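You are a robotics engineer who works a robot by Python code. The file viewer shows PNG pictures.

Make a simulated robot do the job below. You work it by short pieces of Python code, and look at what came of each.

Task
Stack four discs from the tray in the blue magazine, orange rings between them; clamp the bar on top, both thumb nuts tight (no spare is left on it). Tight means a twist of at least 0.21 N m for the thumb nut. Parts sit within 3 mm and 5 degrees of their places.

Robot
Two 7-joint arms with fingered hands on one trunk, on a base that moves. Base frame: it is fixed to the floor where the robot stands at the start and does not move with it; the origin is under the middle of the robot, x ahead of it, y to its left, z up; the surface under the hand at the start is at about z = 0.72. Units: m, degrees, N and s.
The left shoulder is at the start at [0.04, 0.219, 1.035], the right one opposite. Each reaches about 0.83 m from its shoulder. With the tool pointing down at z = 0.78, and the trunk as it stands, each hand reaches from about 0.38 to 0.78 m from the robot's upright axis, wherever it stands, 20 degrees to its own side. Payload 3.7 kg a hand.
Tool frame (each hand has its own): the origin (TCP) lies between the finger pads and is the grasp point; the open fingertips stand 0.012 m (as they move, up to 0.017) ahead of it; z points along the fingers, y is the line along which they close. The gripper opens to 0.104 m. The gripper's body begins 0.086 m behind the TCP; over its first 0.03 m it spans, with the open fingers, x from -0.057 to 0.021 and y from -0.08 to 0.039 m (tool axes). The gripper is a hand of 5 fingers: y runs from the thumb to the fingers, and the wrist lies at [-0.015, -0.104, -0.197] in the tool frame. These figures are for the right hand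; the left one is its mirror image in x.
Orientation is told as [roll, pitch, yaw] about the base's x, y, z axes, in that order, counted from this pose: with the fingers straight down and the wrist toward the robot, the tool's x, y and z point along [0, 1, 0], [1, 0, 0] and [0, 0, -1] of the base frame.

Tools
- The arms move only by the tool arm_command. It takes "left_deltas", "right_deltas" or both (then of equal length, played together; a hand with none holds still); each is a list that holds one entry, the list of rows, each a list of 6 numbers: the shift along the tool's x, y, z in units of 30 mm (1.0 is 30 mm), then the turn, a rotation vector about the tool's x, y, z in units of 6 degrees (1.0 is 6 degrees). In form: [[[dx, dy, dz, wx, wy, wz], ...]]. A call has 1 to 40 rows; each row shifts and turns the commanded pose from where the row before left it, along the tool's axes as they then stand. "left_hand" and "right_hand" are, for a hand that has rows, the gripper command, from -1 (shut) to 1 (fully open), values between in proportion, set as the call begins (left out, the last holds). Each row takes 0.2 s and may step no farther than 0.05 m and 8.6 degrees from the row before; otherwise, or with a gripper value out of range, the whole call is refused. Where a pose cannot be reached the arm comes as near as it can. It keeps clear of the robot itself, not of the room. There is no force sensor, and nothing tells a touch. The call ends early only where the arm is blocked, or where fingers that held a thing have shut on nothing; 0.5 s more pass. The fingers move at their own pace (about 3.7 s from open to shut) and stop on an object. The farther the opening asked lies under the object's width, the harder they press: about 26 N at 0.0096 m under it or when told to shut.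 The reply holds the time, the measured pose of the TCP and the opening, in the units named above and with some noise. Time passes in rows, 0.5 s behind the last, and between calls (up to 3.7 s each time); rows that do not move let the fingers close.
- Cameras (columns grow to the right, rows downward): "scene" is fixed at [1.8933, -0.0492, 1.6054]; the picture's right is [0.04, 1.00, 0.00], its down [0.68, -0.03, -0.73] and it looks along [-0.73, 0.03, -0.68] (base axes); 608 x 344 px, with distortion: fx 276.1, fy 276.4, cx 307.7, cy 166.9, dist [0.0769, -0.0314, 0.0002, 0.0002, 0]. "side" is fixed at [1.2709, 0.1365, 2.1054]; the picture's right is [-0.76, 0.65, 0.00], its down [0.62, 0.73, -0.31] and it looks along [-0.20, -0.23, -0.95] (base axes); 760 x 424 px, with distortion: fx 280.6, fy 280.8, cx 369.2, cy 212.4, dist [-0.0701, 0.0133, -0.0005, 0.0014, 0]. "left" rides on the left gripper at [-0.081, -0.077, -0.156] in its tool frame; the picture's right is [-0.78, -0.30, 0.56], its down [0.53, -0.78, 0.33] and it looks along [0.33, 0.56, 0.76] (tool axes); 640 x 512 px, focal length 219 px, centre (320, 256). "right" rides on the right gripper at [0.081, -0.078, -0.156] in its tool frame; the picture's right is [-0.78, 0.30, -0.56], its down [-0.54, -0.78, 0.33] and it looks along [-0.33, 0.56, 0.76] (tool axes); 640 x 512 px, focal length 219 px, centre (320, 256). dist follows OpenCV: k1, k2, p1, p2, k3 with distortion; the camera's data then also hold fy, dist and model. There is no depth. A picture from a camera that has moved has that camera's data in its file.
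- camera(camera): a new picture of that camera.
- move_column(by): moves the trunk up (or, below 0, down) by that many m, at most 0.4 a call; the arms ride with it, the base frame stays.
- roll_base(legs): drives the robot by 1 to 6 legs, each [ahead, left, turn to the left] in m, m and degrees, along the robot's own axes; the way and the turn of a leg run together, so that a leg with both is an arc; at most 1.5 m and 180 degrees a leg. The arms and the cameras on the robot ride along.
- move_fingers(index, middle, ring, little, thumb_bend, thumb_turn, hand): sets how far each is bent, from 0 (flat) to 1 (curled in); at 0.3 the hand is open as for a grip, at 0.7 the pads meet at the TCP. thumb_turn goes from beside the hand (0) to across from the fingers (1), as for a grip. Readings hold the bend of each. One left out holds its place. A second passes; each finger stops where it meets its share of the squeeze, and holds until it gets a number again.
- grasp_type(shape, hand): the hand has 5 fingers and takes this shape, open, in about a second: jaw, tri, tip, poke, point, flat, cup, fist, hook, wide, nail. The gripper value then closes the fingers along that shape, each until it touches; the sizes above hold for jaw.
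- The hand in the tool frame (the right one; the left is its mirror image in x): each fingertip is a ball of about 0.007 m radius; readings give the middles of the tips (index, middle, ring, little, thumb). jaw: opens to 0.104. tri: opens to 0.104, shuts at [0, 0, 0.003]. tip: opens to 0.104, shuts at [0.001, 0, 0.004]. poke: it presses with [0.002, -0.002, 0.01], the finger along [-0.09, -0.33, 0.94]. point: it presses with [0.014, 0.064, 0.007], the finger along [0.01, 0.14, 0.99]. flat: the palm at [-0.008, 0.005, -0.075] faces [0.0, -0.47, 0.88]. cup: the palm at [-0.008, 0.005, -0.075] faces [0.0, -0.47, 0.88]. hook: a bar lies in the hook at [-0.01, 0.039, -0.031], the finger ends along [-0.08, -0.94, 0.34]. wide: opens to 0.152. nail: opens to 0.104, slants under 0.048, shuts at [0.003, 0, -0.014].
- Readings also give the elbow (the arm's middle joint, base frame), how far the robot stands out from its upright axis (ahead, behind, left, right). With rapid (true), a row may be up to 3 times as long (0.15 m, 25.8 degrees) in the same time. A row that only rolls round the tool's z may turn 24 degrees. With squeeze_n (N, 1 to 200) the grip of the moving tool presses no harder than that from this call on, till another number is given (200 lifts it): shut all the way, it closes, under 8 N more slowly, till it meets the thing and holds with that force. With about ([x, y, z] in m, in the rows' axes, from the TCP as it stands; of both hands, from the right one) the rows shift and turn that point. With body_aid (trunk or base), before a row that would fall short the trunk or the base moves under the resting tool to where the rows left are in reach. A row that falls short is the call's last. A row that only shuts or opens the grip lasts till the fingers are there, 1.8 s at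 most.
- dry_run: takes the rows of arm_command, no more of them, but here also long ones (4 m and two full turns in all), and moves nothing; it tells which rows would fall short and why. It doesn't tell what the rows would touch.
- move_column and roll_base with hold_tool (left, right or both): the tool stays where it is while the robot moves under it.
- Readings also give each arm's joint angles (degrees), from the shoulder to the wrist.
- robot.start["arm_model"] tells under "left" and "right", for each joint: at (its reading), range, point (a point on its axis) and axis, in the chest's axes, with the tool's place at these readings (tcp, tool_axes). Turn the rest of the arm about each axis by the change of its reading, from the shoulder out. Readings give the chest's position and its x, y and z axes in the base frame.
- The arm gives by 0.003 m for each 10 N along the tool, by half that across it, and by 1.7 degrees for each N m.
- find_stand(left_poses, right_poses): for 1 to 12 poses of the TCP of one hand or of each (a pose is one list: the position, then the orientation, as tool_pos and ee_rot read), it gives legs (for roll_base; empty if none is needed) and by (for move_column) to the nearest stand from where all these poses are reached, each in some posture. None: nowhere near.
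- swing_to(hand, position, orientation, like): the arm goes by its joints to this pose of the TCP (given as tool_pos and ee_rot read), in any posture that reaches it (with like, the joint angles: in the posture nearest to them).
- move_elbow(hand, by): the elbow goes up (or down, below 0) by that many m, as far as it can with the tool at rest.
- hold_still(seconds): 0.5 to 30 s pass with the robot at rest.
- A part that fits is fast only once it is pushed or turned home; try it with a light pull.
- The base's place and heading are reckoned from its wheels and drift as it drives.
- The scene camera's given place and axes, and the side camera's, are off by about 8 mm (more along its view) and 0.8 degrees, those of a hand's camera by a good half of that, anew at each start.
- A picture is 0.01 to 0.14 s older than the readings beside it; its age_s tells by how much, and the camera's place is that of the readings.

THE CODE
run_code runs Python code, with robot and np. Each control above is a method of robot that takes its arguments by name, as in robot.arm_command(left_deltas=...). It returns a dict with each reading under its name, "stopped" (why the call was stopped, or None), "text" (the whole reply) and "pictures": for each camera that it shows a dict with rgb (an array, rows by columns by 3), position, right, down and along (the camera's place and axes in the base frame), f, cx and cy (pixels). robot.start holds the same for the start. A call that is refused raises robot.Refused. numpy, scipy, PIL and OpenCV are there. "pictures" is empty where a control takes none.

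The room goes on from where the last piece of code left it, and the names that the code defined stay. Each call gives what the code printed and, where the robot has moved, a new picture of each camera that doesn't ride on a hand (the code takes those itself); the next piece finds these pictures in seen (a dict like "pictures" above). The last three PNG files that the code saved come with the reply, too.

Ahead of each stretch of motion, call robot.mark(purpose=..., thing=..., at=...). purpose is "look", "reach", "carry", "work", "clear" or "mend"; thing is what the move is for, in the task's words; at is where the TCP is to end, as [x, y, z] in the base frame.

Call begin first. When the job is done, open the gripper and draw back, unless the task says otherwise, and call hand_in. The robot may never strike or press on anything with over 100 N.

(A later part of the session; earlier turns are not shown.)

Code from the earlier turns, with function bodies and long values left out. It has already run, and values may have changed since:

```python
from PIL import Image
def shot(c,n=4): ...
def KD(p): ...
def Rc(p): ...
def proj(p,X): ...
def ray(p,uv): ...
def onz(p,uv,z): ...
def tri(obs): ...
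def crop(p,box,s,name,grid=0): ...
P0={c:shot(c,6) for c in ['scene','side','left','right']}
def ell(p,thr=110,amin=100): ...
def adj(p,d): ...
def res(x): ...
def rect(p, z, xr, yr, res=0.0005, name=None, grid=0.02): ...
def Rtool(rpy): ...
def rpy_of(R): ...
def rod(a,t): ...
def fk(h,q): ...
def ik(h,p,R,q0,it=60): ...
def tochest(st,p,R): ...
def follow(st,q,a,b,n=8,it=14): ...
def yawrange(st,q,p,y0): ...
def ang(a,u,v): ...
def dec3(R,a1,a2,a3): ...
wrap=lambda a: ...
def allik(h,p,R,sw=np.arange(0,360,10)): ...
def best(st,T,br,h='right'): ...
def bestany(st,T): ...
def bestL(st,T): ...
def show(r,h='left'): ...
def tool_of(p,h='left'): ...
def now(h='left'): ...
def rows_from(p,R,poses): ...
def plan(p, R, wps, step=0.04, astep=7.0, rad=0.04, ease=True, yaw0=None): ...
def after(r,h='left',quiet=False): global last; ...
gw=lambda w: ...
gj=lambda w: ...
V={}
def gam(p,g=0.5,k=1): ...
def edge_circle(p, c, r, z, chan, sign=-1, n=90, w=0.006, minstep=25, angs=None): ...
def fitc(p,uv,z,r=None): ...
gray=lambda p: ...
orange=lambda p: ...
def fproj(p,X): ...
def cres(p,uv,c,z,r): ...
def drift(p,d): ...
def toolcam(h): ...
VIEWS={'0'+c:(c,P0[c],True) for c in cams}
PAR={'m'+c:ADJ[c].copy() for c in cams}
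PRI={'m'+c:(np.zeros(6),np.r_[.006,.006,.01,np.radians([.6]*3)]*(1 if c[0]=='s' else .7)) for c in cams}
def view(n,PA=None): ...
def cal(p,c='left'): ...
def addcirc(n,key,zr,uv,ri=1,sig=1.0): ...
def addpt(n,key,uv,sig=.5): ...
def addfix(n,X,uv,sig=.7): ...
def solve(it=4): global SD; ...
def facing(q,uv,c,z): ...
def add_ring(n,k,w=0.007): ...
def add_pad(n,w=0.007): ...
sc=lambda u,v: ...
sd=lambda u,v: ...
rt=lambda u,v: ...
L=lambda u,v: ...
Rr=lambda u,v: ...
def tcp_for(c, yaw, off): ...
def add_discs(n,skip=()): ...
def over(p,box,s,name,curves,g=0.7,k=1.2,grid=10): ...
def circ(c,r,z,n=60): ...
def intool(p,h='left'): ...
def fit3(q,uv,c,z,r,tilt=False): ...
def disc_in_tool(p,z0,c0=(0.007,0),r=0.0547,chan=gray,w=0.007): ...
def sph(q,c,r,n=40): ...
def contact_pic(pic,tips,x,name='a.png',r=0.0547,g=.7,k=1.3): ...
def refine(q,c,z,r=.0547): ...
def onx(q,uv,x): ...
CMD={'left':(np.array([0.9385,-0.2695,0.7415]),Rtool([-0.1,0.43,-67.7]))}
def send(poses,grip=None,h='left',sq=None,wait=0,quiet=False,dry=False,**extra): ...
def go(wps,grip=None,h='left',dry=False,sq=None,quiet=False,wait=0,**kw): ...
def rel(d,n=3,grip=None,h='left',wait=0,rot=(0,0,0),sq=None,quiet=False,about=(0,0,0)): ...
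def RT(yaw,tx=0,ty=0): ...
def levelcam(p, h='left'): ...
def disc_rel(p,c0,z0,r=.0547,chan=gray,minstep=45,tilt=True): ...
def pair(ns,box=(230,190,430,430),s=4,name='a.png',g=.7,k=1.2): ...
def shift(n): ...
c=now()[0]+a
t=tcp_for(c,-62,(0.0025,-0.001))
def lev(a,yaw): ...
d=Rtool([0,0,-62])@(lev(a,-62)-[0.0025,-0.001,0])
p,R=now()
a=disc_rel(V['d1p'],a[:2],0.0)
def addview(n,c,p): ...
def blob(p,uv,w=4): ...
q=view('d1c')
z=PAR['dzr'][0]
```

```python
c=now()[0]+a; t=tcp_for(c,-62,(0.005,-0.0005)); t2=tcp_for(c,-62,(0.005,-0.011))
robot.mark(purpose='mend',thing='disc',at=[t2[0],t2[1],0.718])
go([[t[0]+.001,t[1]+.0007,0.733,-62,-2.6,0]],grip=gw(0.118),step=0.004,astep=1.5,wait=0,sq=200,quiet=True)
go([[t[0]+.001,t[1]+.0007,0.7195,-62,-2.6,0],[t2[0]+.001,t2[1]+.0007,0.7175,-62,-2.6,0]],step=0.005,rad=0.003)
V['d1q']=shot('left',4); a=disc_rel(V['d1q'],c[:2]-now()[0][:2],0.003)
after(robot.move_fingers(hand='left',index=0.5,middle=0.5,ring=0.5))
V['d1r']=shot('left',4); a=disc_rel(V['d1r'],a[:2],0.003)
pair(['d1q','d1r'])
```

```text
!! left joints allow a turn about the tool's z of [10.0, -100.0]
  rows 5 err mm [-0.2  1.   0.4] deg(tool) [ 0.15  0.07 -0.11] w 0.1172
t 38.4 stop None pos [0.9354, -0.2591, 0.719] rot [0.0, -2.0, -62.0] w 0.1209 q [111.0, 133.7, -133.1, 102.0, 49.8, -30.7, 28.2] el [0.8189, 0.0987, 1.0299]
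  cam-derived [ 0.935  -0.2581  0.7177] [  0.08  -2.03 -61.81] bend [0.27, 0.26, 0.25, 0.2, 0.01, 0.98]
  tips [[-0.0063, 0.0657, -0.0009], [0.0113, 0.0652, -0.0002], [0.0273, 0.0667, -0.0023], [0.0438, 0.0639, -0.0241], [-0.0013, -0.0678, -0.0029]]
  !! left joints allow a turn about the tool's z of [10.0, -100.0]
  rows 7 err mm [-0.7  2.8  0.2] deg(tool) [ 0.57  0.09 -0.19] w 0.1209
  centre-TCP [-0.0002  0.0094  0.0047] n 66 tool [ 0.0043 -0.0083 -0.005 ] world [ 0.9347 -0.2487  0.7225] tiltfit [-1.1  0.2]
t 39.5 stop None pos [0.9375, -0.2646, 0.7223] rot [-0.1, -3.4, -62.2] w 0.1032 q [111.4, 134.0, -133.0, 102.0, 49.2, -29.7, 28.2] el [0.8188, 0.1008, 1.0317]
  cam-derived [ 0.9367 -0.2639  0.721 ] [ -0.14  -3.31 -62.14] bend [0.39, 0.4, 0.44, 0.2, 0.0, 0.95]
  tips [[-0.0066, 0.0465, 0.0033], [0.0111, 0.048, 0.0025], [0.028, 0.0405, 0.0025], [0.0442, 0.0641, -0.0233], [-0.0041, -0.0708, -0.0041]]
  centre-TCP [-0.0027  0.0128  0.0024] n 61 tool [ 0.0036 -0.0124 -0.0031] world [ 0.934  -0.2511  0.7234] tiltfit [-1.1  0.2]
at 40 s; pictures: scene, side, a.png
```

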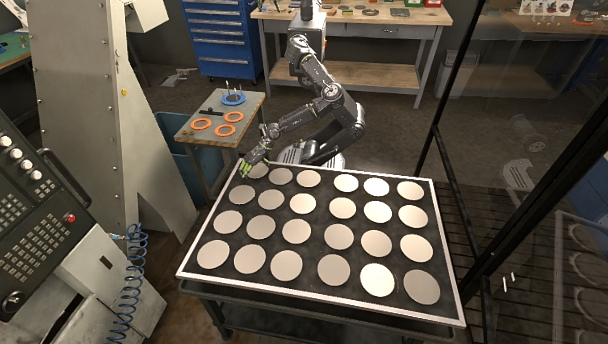

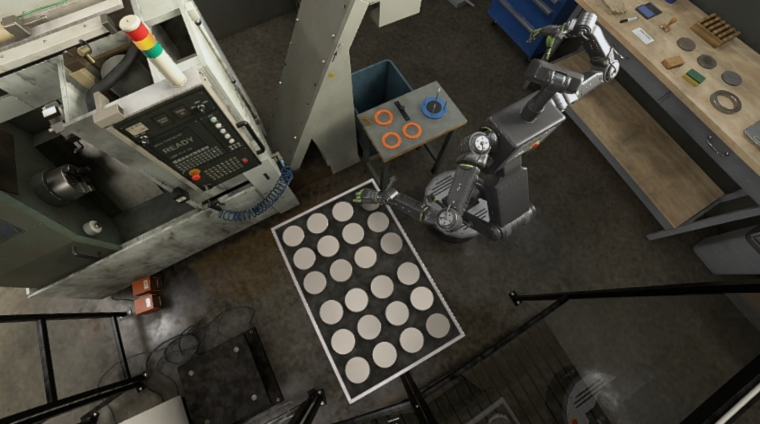

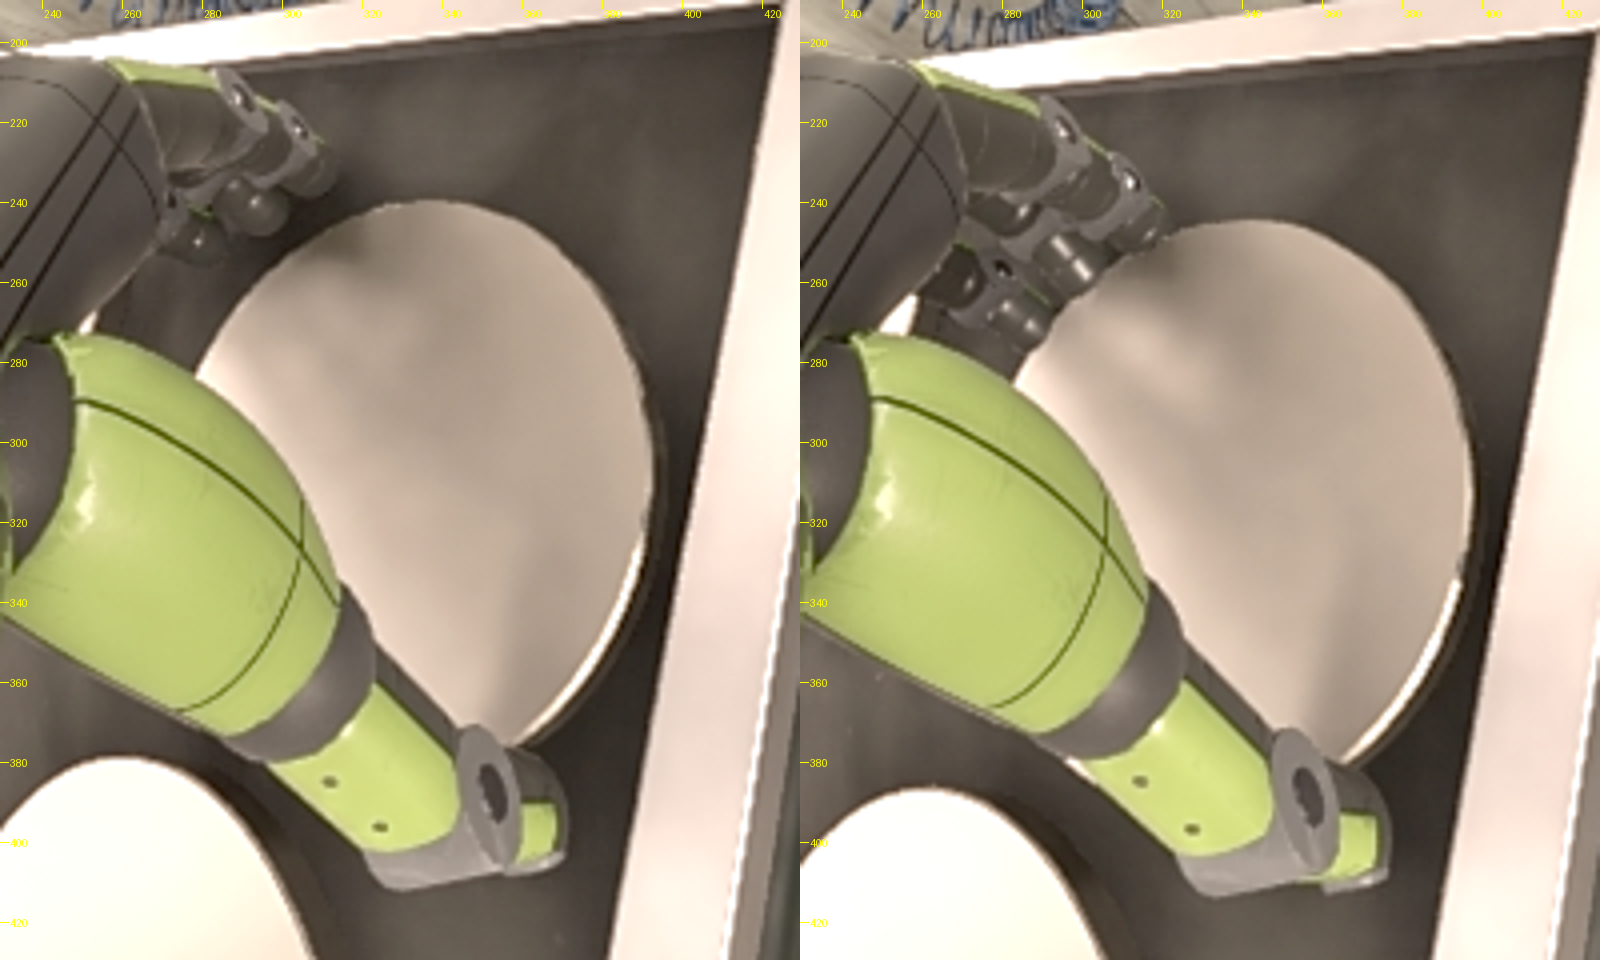

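```python
p,R=now()
robot.mark(purpose='carry',thing='disc',at=[p[0],p[1],0.728])
rel([0.0015,-0.0025,0.010],n=4)
V['d1s']=shot('left',4); a=disc_rel(V['d1s'],a[:2],0.0)
pair(['d1r','d1s'])
```

```text
t 40.8 stop None pos [0.9384, -0.2635, 0.7261] rot [0.0, -2.7, -62.0] w 0.1022 q [110.5, 133.8, -131.9, 102.7, 49.8, -30.8, 28.5] el [0.8215, 0.1008, 1.033]
  cam-derived [ 0.9363 -0.2622  0.7253] [  0.06  -2.72 -61.92] bend [0.4, 0.41, 0.45, 0.2, 0.0, 0.95]
  tips [[-0.0072, 0.0453, 0.0043], [0.0112, 0.0456, 0.0022], [0.0264, 0.0396, 0.0016], [0.0442, 0.0641, -0.0233], [-0.0046, -0.0724, -0.0035]]
  !! left joints allow a turn about the tool's z of [10.0, -100.0]
  rows 4 err mm [-0.9  1.2 -2.2] deg(tool) [-0.12  0.06 -0.08] w 0.1022
  centre-TCP [-0.0043  0.0135  0.0015] n 68 tool [ 0.0025 -0.0139 -0.0021] world [ 0.9319 -0.2487  0.7268] tiltfit [-0.4 -0.5]
at 41 s; pictures: scene, side, a.png
```

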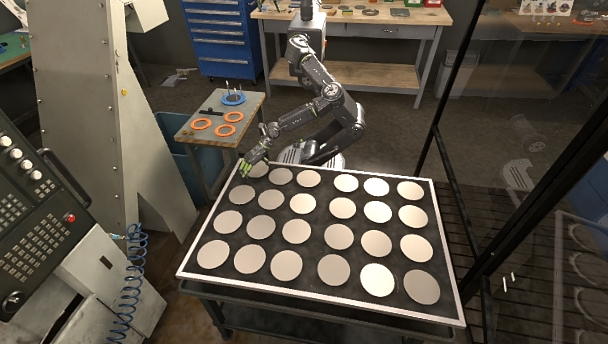

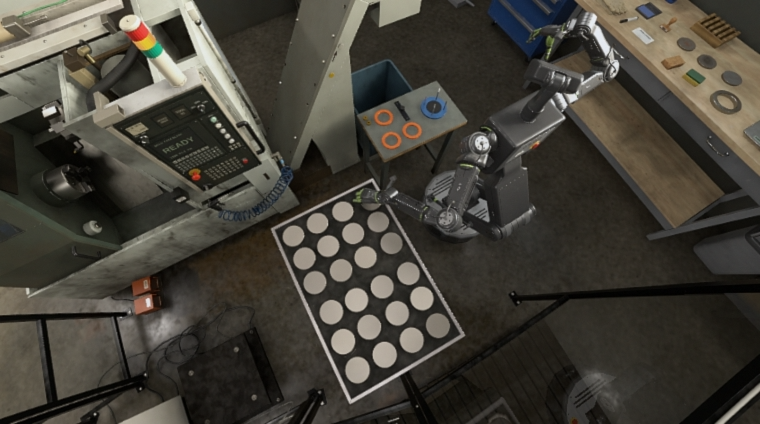

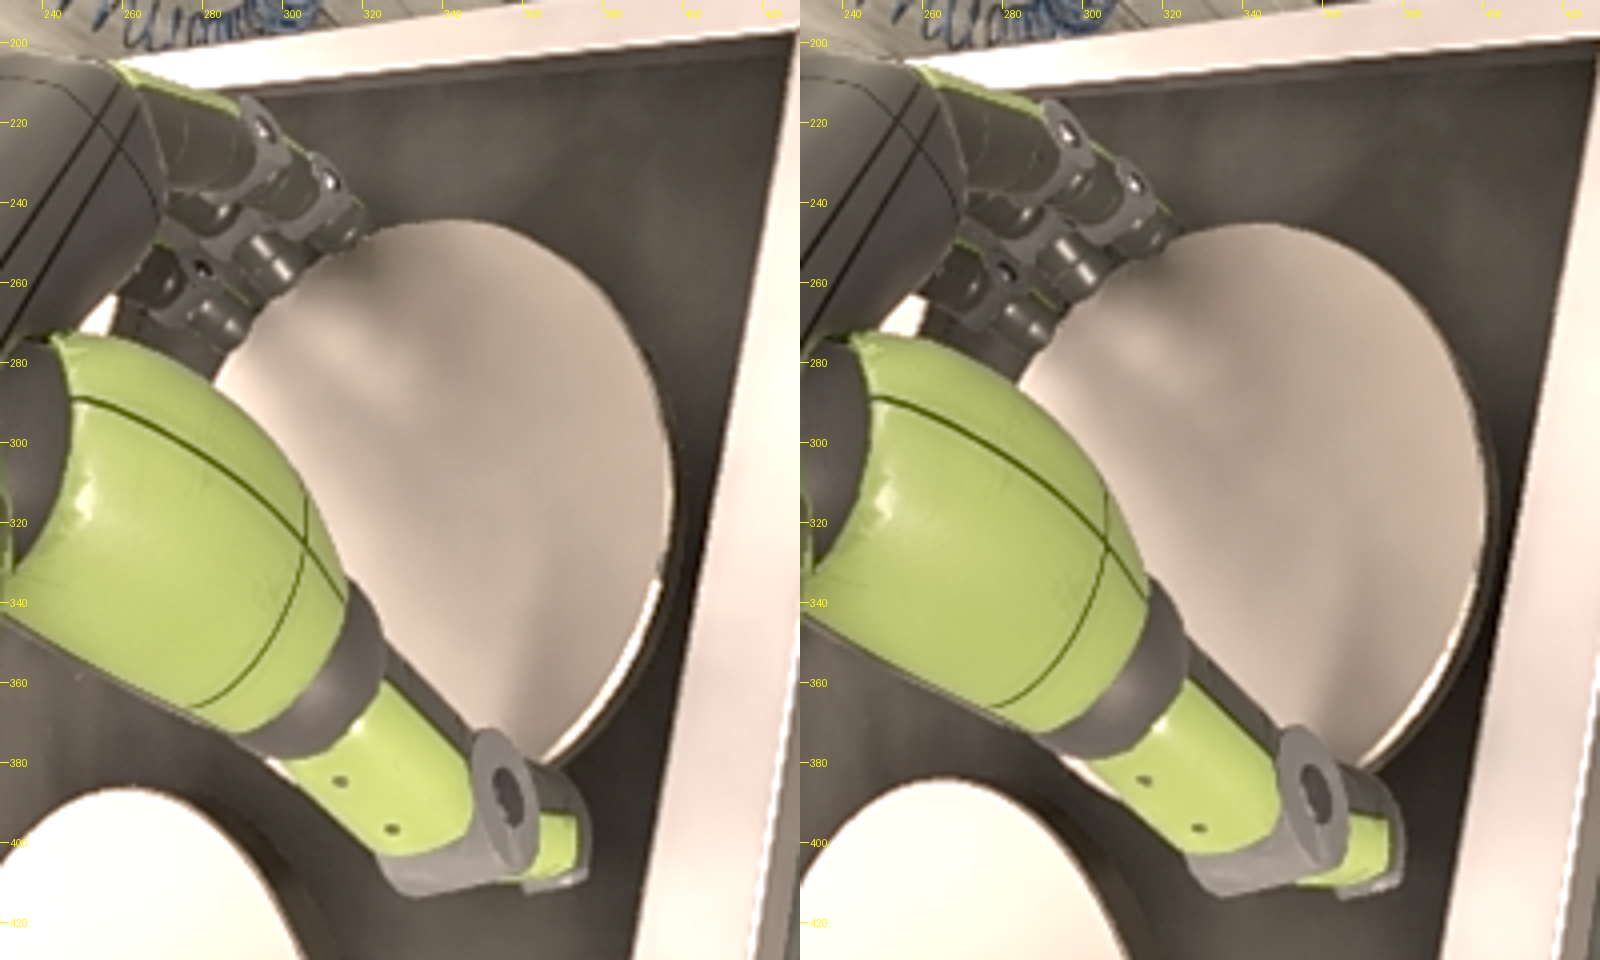

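```python
robot.mark(purpose='carry',thing='disc',at=[0.941,-0.269,0.742])
rel([0.004,-0.006,0.014],n=6)
V['d1t']=shot('left',4); a=disc_rel(V['d1t'],a[:2],0.001)
pair(['d1s','d1t'])
```

```text
t 42.3 stop None pos [0.9405, -0.27, 0.743] rot [0.0, -2.5, -62.1] w 0.0812 q [108.3, 132.3, -128.8, 103.3, 52.4, -32.1, 28.3] el [0.8253, 0.0967, 1.0441]
  cam-derived [ 0.94   -0.2698  0.7421] [ -0.03  -2.69 -61.98] bend [0.5, 0.5, 0.54, 0.2, 0.12, 0.99]
  tips [[-0.0073, 0.0332, 0.0047], [0.0102, 0.0335, 0.0011], [0.0265, 0.0272, 0.0014], [0.0442, 0.0641, -0.0233], [0.0004, -0.0632, -0.0014]]
  !! left joints allow a turn about the tool's z of [10.0, -100.0]
  rows 6 err mm [-1.2 -0.3  0.6] deg(tool) [-0.09 -0.03 -0.02] w 0.0812
  centre-TCP [-0.0063  0.0182 -0.0185] n 84 tool [ 0.003  -0.0199  0.0175] world [ 0.9337 -0.2516  0.7237] tiltfit [0.6 0.3]
at 42 s; pictures: scene, side, a.png
```

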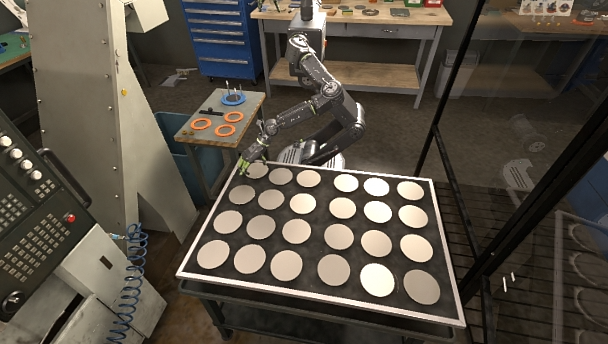

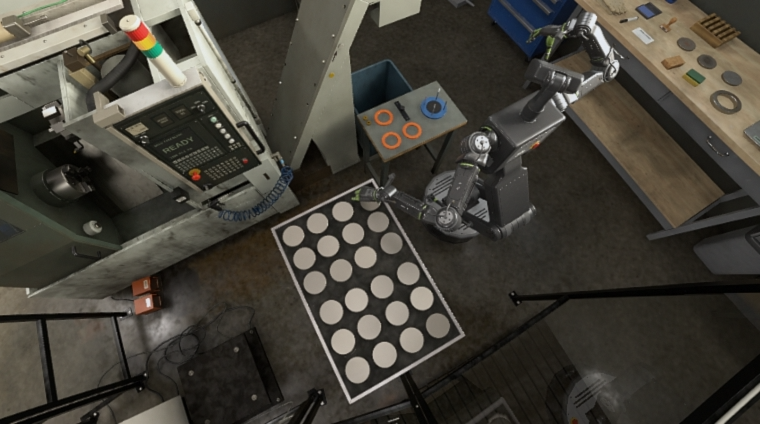

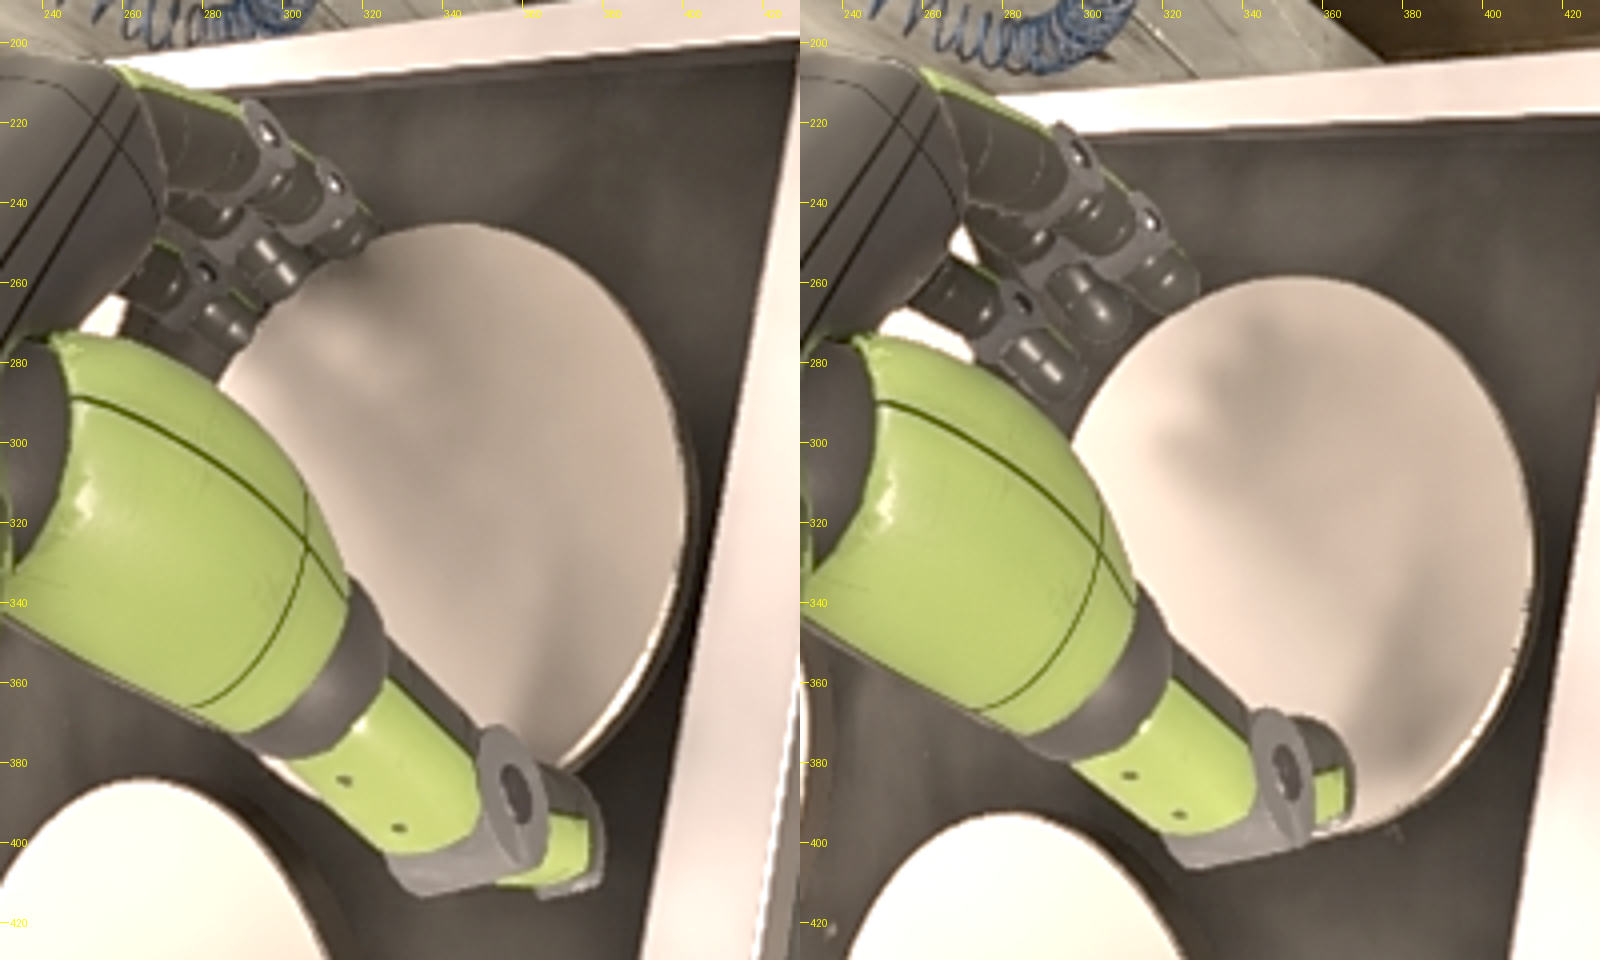

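```python
q=view('TL')
print('DIP',onx(q,[(313.2,235.5),(317,245),(317.3,245)],-0.015)); print('PIP',onx(q,[(295.5,220.5),(299.5,228.5),(299,227)],-0.018))
a_=crop(P0['side'],(530,180,600,240),12,'a.png'); b_=crop(P0['side'],(430,40,500,100),12,'a.png')
Image.fromarray(np.hstack([np.array(a_),np.array(b_)])).save('a.png')
V['d1t']=shot('left',10)
pair(['d1t'],box=(265,210,345,300),s=12,name='b.png',g=.7,k=1.8)
pair(['d1r','d1s','d1t'],box=(370,290,425,390),s=10,name='c.png',g=.7,k=2)
```

```text
DIP [[-0.015   0.0462 -0.0133]
 [-0.015   0.0355 -0.0133]
 [-0.015   0.0358 -0.0128]]
PIP [[-0.018   0.0442 -0.0409]
 [-0.018   0.0369 -0.0392]
 [-0.018   0.0385 -0.0391]]
at 42 s; pictures: a.png, b.png, c.png
```

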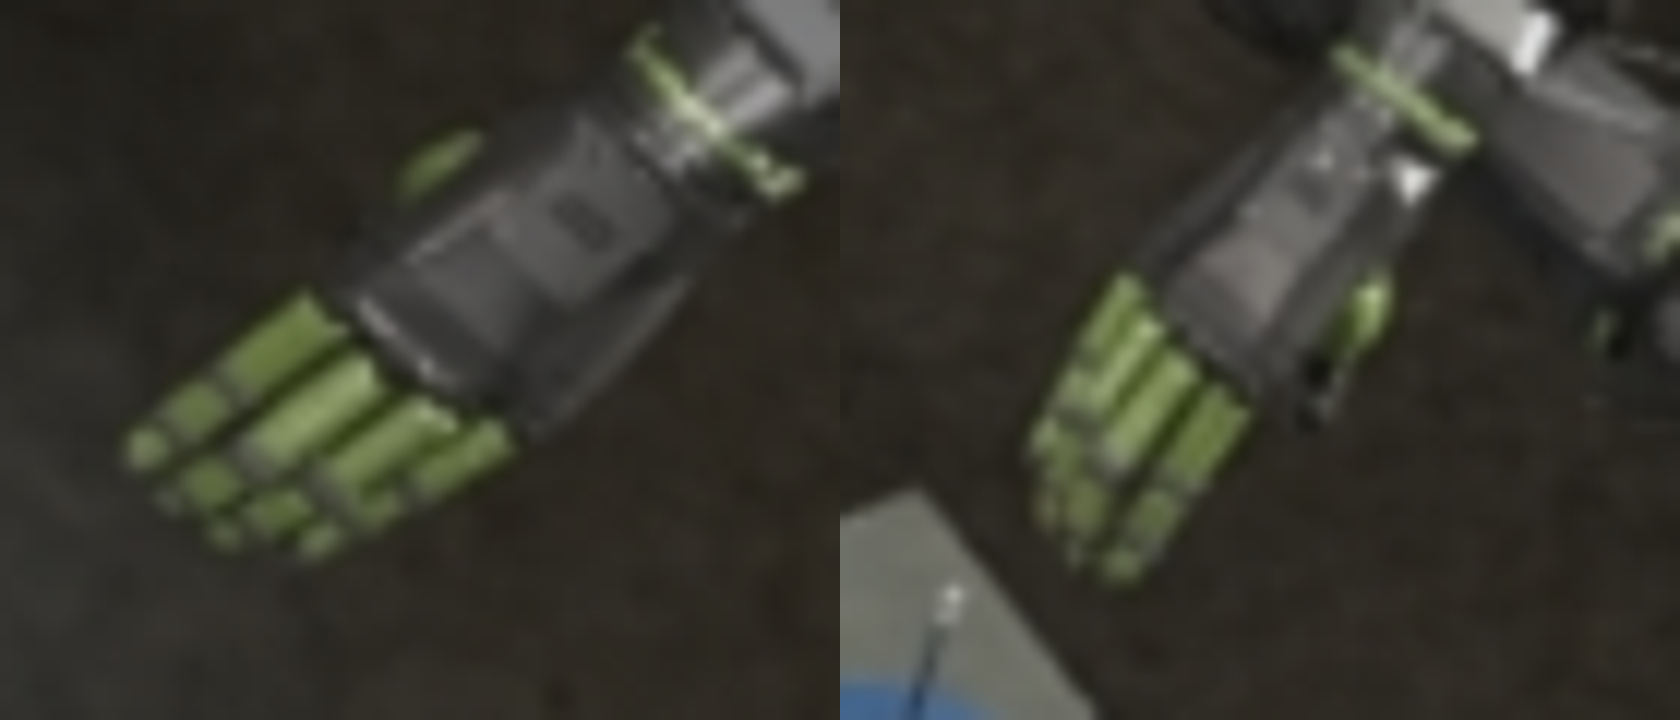

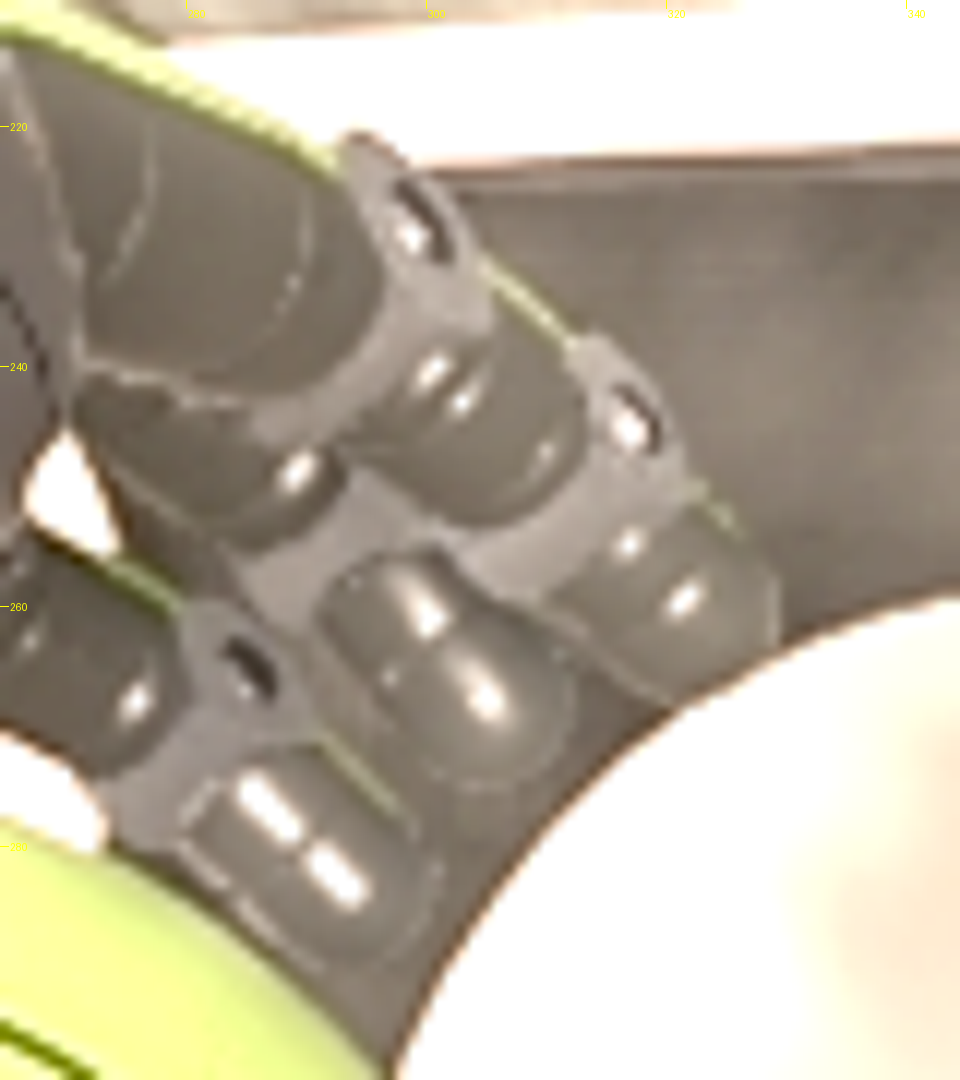

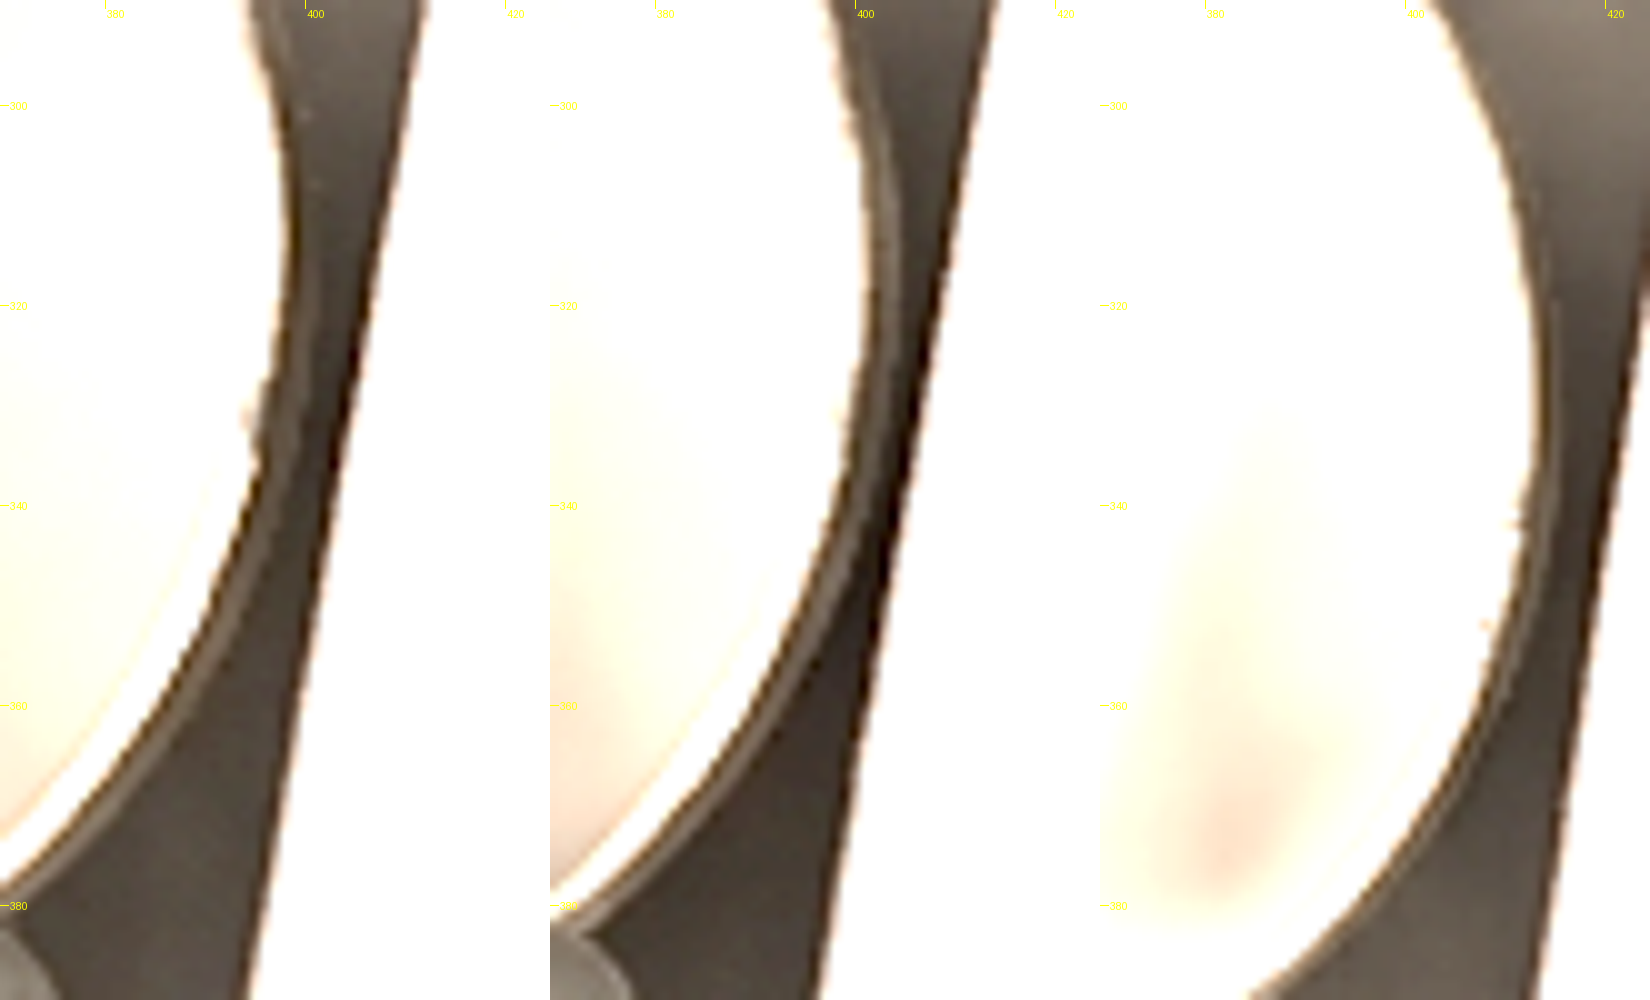

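```python
GP={'left':np.array([0.0195,0.022,0.002]),'right':np.array([-0.0195,0.022,0.002])}
def hpose(h,c,ax,P,rad):
    # c: point between the fingertip pairs; ax: direction (deg) toward the left hand
    y=ax if h=='left' else ax-180; R=RT(y,P,0); u=np.array([np.cos(np.radians(y)),np.sin(np.radians(y)),0])
    return np.array(c)+rad*u-R@GP[h],R
for zc in(1.12,1.04):
  for c,ax in [((0.49,0,0.72),90),((0.49,0,0.85),90),((0.6,0,0.72),90),((0.45,0.2,0.73),70),((0.47,-0.12,0.85),90)]:
    for h in('left','right'):
        s=allik(h,*tochest((0,0,0,zc),*hpose(h,c,ax,45,0.06)),sw=np.arange(0,360,15)); s=s[abs(s[:,2])<125]
        o=[]
        for br in(-1,1):
            t=s[np.sign(s[:,5])==br]
            if len(t): b=t[t[:,7].argmax()]; o.append((b[:8].round().astype(int).tolist(),b[8:].round(2).tolist()))
        print(zc,c,ax,h,o)
ui=np.array([np.cos(np.radians(77.3)),np.sin(np.radians(77.3))]); uj=np.array([ui[1],-ui[0]])
DP={i:PAR['D%d'%i].copy() for i in range(24)}; DP[23]=np.array([0.934,-0.251])
for i in sorted(DP,key=lambda i:(round((DP[i]-DP[21])@uj/0.14),(DP[i]-DP[21])@ui))[:12]: print(i,DP[i],(DP[i]-DP[21])@ui,(DP[i]-DP[21])@uj)
for n,uv in [('d1a',(445,245.7)),('d1a',(442,505)),('d1a',(270,253)),('d1a',(463,505)),('0left',(296,206))]:
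    X=onz(view(n),[uv],0.729)[0,:2]; print(n,X,(X-DP[21])@ui,(X-DP[21])@uj)
```

```text
1.12 (0.49, 0, 0.72) 90 left [([59, 23, -72, 79, 66, -82, 141, 31], [0.3, 0.33, -0.15]), ([78, 24, -104, 79, -92, 63, -35, 43], [0.33, 0.33, -0.06])]
1.12 (0.49, 0, 0.72) 90 right [([59, 24, -74, 79, 67, -81, 141, 31], [0.3, -0.33, -0.15]), ([69, 25, -90, 79, -102, 72, -36, 43], [0.32, -0.34, -0.1])]
1.12 (0.49, 0, 0.85) 90 left [([98, 26, -109, 87, 102, -68, 147, 25], [0.33, 0.34, 0.03]), ([98, 26, -109, 87, -78, 68, -33, 38], [0.33, 0.34, 0.03])]
1.12 (0.49, 0, 0.85) 90 right [([104, 24, -118, 87, 109, -62, 145, 27], [0.33, -0.33, 0.06]), ([93, 28, -103, 87, -82, 72, -32, 43], [0.33, -0.35, 0.01])]
1.12 (0.6, 0, 0.72) 90 left [([73, 4, -90, 30, 90, -72, 115, 27], [0.34, 0.22, -0.09]), ([73, 4, -90, 30, -90, 72, -65, 27], [0.34, 0.22, -0.09])]
1.12 (0.6, 0, 0.72) 90 right [([71, 4, -83, 30, 83, -73, 115, 27], [0.34, -0.22, -0.1]), ([71, 4, -83, 30, -97, 73, -65, 27], [0.34, -0.22, -0.1])]
1.12 (0.45, 0.2, 0.73) 70 left [([74, 49, -95, 82, 90, -69, 102, 46], [0.25, 0.45, -0.06]), ([74, 49, -95, 82, -90, 69, -78, 46], [0.25, 0.45, -0.06])]
1.12 (0.45, 0.2, 0.73) 70 right [([36, -16, -45, 73, 19, -101, 161, 7], [0.23, -0.12, -0.23]), ([67, -3, -90, 73, -113, 76, 7, 20], [0.33, -0.18, -0.12])]
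1.12 (0.47, -0.12, 0.85) 90 left [([106, 5, -122, 80, 117, -57, 154, 18], [0.35, 0.23, 0.08]), ([89, 11, -96, 80, -88, 77, -21, 34], [0.36, 0.26, -0.01])]
1.12 (0.47, -0.12, 0.85) 90 right [([92, 47, -100, 96, 96, -75, 138, 34], [0.27, -0.44, 0.0]), ([92, 47, -100, 96, -84, 75, -42, 40], [0.27, -0.44, 0.0])]
1.04 (0.49, 0, 0.72) 90 left [([69, 26, -75, 85, 75, -87, 146, 26], [0.31, 0.34, -0.1]), ([90, 26, -108, 85, -84, 66, -33, 39], [0.33, 0.34, -0.0])]
1.04 (0.49, 0, 0.72) 90 right [([95, 24, -114, 85, 101, -61, 147, 25], [0.34, -0.33, 0.02]), ([84, 27, -98, 85, -90, 72, -32, 43], [0.33, -0.35, -0.03])]
1.04 (0.49, 0, 0.85) 90 left [([108, 26, -109, 87, 112, -73, 146, 26], [0.32, 0.34, 0.09]), ([108, 26, -109, 87, -68, 73, -34, 38], [0.32, 0.34, 0.09])]
1.04 (0.49, 0, 0.85) 90 right [([107, 27, -107, 87, 110, -75, 146, 26], [0.32, -0.35, 0.08]), ([107, 27, -107, 87, -70, 75, -34, 40], [0.32, -0.35, 0.08])]
1.04 (0.6, 0, 0.72) 90 left [([83, 10, -96, 43, 97, -76, 122, 33], [0.35, 0.25, -0.04]), ([83, 10, -96, 43, -83, 76, -58, 33], [0.35, 0.25, -0.04])]
1.04 (0.6, 0, 0.72) 90 right [([83, 10, -96, 43, 97, -76, 122, 33], [0.35, -0.25, -0.04]), ([83, 10, -96, 43, -83, 76, -58, 33], [0.35, -0.25, -0.04])]
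1.04 (0.45, 0.2, 0.73) 70 left [([88, 52, -102, 88, 97, -74, 104, 41], [0.25, 0.46, -0.01]), ([88, 52, -102, 88, -83, 74, -76, 41], [0.25, 0.46, -0.01])]
1.04 (0.45, 0.2, 0.73) 70 right [([92, -4, -108, 79, 94, -65, -168, 4], [0.36, -0.18, 0.01]), ([74, -1, -85, 79, -108, 84, 10, 22], [0.34, -0.19, -0.09])]
1.04 (0.47, -0.12, 0.85) 90 left [([116, 5, -121, 80, 127, -62, 150, 22], [0.33, 0.23, 0.13]), ([99, 11, -95, 80, -78, 81, -21, 34], [0.35, 0.26, 0.05])]
1.04 (0.47, -0.12, 0.85) 90 right [([107, 46, -107, 96, 107, -78, 137, 35], [0.26, -0.43, 0.07]), ([107, 46, -107, 96, -73, 78, -43, 37], [0.26, -0.43, 0.07])]
23 [ 0.934 -0.251] -0.12123777946402002 -0.01631486800530502
21 [ 0.9766 -0.1363] 0.0 0.0
17 [ 0.9969 -0.0102] 0.1275082448017246 -0.007861921145794015
12 [1.0313 0.1559] 0.2971315201875416 -0.010843873840406661
9 [1.0594 0.2844] 0.4286498567584691 -0.011649412866838078
5 [1.0852 0.4225] 0.5690278982974732 -0.016853876238029204
22 [ 1.0813 -0.2973] -0.13406298583113666 0.13754834180292877
19 [ 1.1131 -0.1719] -0.004712399966379083 0.14099176339979974
15 [ 1.1411 -0.0387] 0.13140344328235898 0.13903669657064188
10 [1.1701 0.1224] 0.294897134016185 0.13192438027447279
6 [1.1938 0.2603] 0.4346417490418482 0.12476622009026503
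3 [1.2203 0.3911] 0.5681080663272112 0.12182457784348147
d1a [ 0.8563 -0.3282] -0.21361834183371728 -0.07516586921501439
d1a [ 0.8974 -0.1242] -0.005584355909665295 -0.07986518398820251
d1a [ 1.1113 -0.3807] -0.20877954098348203 0.18512153108151227
d1a [ 0.8831 -0.1281] -0.012553272265820379 -0.09294136431457822
0left [1.0178 0.5043] 0.6339956535347714 -0.10061105678439311
at 42 s; pictures: none, as the robot has not moved
```

```python
IJ={i:np.array([(DP[i]-DP[21])@ui,(DP[i]-DP[21])@uj]) for i in DP}
rimj=lambda i:-0.080-0.028*i
def fingerpts(c,al,rads=(0.060,0.066)):
    u=np.array([np.cos(np.radians(al)),np.sin(np.radians(al))]); f=np.array([-u[1],u[0]]); o=[]
    for s in(1,-1):
        for rad in rads:
            for lat,dr,dz in((-.0085,0,0),(.0085,0,0),(.0255,0,.005)):
                for t in(0,.006,.012,.018,.026):
                    o.append(np.r_[c+s*u*(rad+dr+t*0.74)+f*(lat-t*0.2),0.006+dz+t*0.67,0.0067+t*0.07])
    return np.array(o)
def clear(pts,discs):
    m=9
    for i in discs:
        dr=np.maximum(np.linalg.norm(pts[:,:2]-IJ[i],axis=1)-0.055,0); m=min(m,(np.hypot(dr,np.maximum(pts[:,2]-0.010,0))-pts[:,3]).min())
    dr=np.maximum(np.minimum(pts[:,1]-rimj(pts[:,0]),pts[:,0]+0.212),0)
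    return min(m,(np.hypot(dr,np.maximum(pts[:,2]-0.017,0))-pts[:,3]).min())
def options(k,gone):
    others=[i for i in IJ if i!=k and i not in gone and np.linalg.norm(IJ[i]-IJ[k])<0.4]
    print('disc',k,'gone',gone,'pick',{al:round(clear(fingerpts(IJ[k],al),others)*1e3) for al in range(-50,60,10)})
    for m in others:
        if np.linalg.norm(IJ[m]-IJ[k])>0.21: continue
        for sd_ in(1,-1):
            o={}
            for al in range(-50,60,10):
                f=np.array([-np.sin(np.radians(al)),np.cos(np.radians(al))]); c=IJ[m]+sd_*0.038*f
                if c[1]-0.056<rimj(c[0]) or c[0]-.056<-.212: continue
                cl=clear(fingerpts(c,al,(0.060,0.064)),[i for i in others if i!=m])
                if cl>0.001 and np.linalg.norm(c-IJ[k])<0.19: o[al]=(round(cl*1e3),round(np.linalg.norm(c-IJ[k])*1e3))
            if o: print('   on',m,sd_,o)
options(21,[]); options(17,[]); options(12,[]); options(17,[21]); options(23,[21]); options(21,[17]);options(12,[21,17]); options(9,[21,17,12]); options(19,[21,17]); options(15,[21,17])
```

```text
disc 21 gone [] pick {-50: 1, -40: 1, -30: -4, -20: -4, -10: -7, 0: -7, 10: -7, 20: -7, 30: -6, 40: -6, 50: -1}
   on 15 -1 {0: (6, 166), 10: (12, 171), 20: (11, 178), 30: (9, 184)}
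   on 17 1 {-30: (4, 149), -20: (15, 143), -10: (24, 137), 0: (30, 131), 10: (24, 124), 20: (12, 118), 30: (1, 111)}
   on 19 1 {0: (1, 179)}
   on 19 -1 {0: (1, 103)}
   on 23 1 {-50: (3, 92), -40: (2, 98), -30: (6, 104), -20: (13, 110), -10: (6, 117), 0: (1, 123)}
disc 17 gone [] pick {-50: -1, -40: 5, -30: -1, -20: -4, -10: -5, 0: -5, 10: -4, 20: -4, 30: -1, 40: 2, 50: -2}
   on 12 1 {0: (2, 173), 10: (9, 167), 20: (11, 160)}
   on 15 1 {-20: (5, 183), -10: (11, 185), 0: (4, 185)}
   on 15 -1 {0: (6, 109), 10: (12, 110), 20: (11, 112), 30: (9, 116), 40: (11, 121), 50: (20, 127)}
   on 19 -1 {0: (1, 173)}
   on 21 1 {-20: (6, 123), -10: (12, 129), 0: (2, 136)}
disc 12 gone [] pick {-50: -1, -40: 6, -30: 0, -20: -2, -10: -3, 0: -3, 10: -3, 20: -1, 30: 4, 40: 4, 50: -2}
   on 6 -1 {-10: (4, 164), 0: (4, 169)}
   on 9 1 {-10: (3, 143), 0: (8, 137), 10: (14, 130), 20: (1, 124)}
   on 10 1 {-10: (3, 180), 0: (8, 181), 10: (17, 180), 20: (5, 179)}
   on 10 -1 {-50: (15, 122), -40: (9, 117), -30: (9, 112), -20: (14, 108), -10: (12, 106), 0: (7, 105), 10: (1, 105), 50: (2, 121)}
   on 17 1 {-30: (4, 155), -20: (13, 161), -10: (4, 168)}
disc 17 gone [21] pick {-50: -1, -40: 5, -30: 15, -20: 25, -10: 25, 0: 24, 10: 23, 20: 24, 30: 12, 40: 2, 50: -2}
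   on 12 1 {0: (2, 173), 10: (9, 167), 20: (11, 160)}
   on 15 1 {-20: (5, 183), -10: (11, 185), 0: (4, 185)}
   on 15 -1 {0: (6, 109), 10: (12, 110), 20: (11, 112), 30: (9, 116), 40: (11, 121), 50: (20, 127)}
   on 19 -1 {0: (1, 173)}
disc 23 gone [21] pick {-50: -8, -40: -6, -30: 1, -20: 0, -10: -1, 0: 0, 10: 0, 20: 3, 30: -1, 40: -7, 50: -8}
   on 19 -1 {0: (1, 167)}
disc 21 gone [17] pick {-50: 1, -40: 9, -30: 5, -20: -3, -10: -7, 0: -7, 10: -7, 20: -7, 30: -6, 40: -6, 50: -1}
   on 15 -1 {0: (6, 166), 10: (12, 171), 20: (11, 178), 30: (9, 184)}
   on 19 1 {0: (1, 179)}
   on 19 -1 {0: (1, 103)}
   on 23 1 {-50: (3, 92), -40: (2, 98), -30: (6, 104), -20: (13, 110), -10: (6, 117), 0: (1, 123)}
disc 12 gone [21, 17] pick {-50: -1, -40: 6, -30: 0, -20: -2, -10: -3, 0: -3, 10: -3, 20: -1, 30: 4, 40: 4, 50: -2}
   on 6 -1 {-10: (4, 164), 0: (4, 169)}
   on 9 1 {-10: (3, 143), 0: (8, 137), 10: (14, 130), 20: (1, 124)}
   on 10 1 {-10: (3, 180), 0: (8, 181), 10: (17, 180), 20: (5, 179)}
   on 10 -1 {-50: (15, 122), -40: (9, 117), -30: (9, 112), -20: (14, 108), -10: (12, 106), 0: (7, 105), 10: (1, 105), 50: (2, 121)}
disc 9 gone [21, 17, 12] pick {-50: 1, -40: 9, -30: 6, -20: 4, -10: 2, 0: 2, 10: 2, 20: 5, 30: 11, 40: 6, 50: 0}
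   on 3 -1 {0: (5, 169), 10: (11, 175), 20: (20, 181), 30: (10, 188)}
   on 5 1 {-20: (6, 156), -10: (19, 150), 0: (34, 144), 10: (20, 138), 20: (7, 131)}
   on 6 1 {0: (3, 175), 10: (1, 174)}
   on 6 -1 {-10: (4, 99), 0: (4, 99)}
   on 10 -1 {-30: (9, 189), -20: (14, 182), -10: (12, 176), 0: (7, 170), 10: (1, 166), 50: (2, 159)}
disc 19 gone [21, 17] pick {-50: 14, -40: 10, -30: 3, -20: -2, -10: -4, 0: -4, 10: -4, 20: -3, 30: -2, 40: 3, 50: 12}
   on 13 -1 {-10: (2, 164), 0: (8, 169), 10: (13, 175), 20: (8, 181), 30: (5, 188)}
   on 15 1 {-20: (5, 153), -10: (19, 147), 0: (25, 141), 10: (15, 134), 20: (2, 128)}
   on 15 -1 {-50: (47, 110), -40: (57, 116), -30: (51, 122), -20: (39, 129), -10: (29, 135), 0: (23, 142), 10: (17, 148), 20: (11, 154), 30: (9, 159), 40: (11, 164), 50: (20, 167)}
   on 16 1 {-10: (2, 177), 0: (2, 178)}
   on 16 -1 {0: (4, 102)}
   on 22 1 {-20: (2, 121)}
   on 22 -1 {20: (4, 123), 30: (10, 116), 40: (15, 110), 50: (6, 104)}
   on 23 1 {-50: (3, 159), -40: (2, 158), -30: (6, 158), -20: (13, 160), -10: (6, 163), 0: (1, 167)}
disc 15 gone [21, 17] pick {-50: 11, -40: 16, -30: 7, -20: 1, -10: -1, 0: 0, 10: 1, 20: 1, 30: 4, 40: 11, 50: 8}
   on 8 -1 {-30: (7, 173), -20: (10, 177), -10: (12, 181), 0: (6, 187)}
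   on 10 1 {-10: (3, 173), 0: (8, 166), 10: (17, 160), 20: (5, 153)}
   on 10 -1 {-30: (11, 150), -20: (21, 156), -10: (12, 163), 0: (7, 170), 10: (1, 176)}
   on 13 1 {-20: (5, 172), -10: (10, 173), 0: (4, 173)}
   on 13 -1 {-10: (2, 98), 0: (8, 97), 10: (13, 98), 20: (8, 101), 30: (6, 105), 40: (8, 110), 50: (16, 116)}
   on 16 -1 {0: (4, 169)}
   on 19 1 {-20: (8, 129), -10: (9, 135), 0: (1, 142)}
   on 19 -1 {0: (1, 141), 10: (6, 134), 20: (14, 128), 30: (26, 121), 40: (38, 115), 50: (47, 109)}
at 42 s; pictures: none, as the robot has not moved
```

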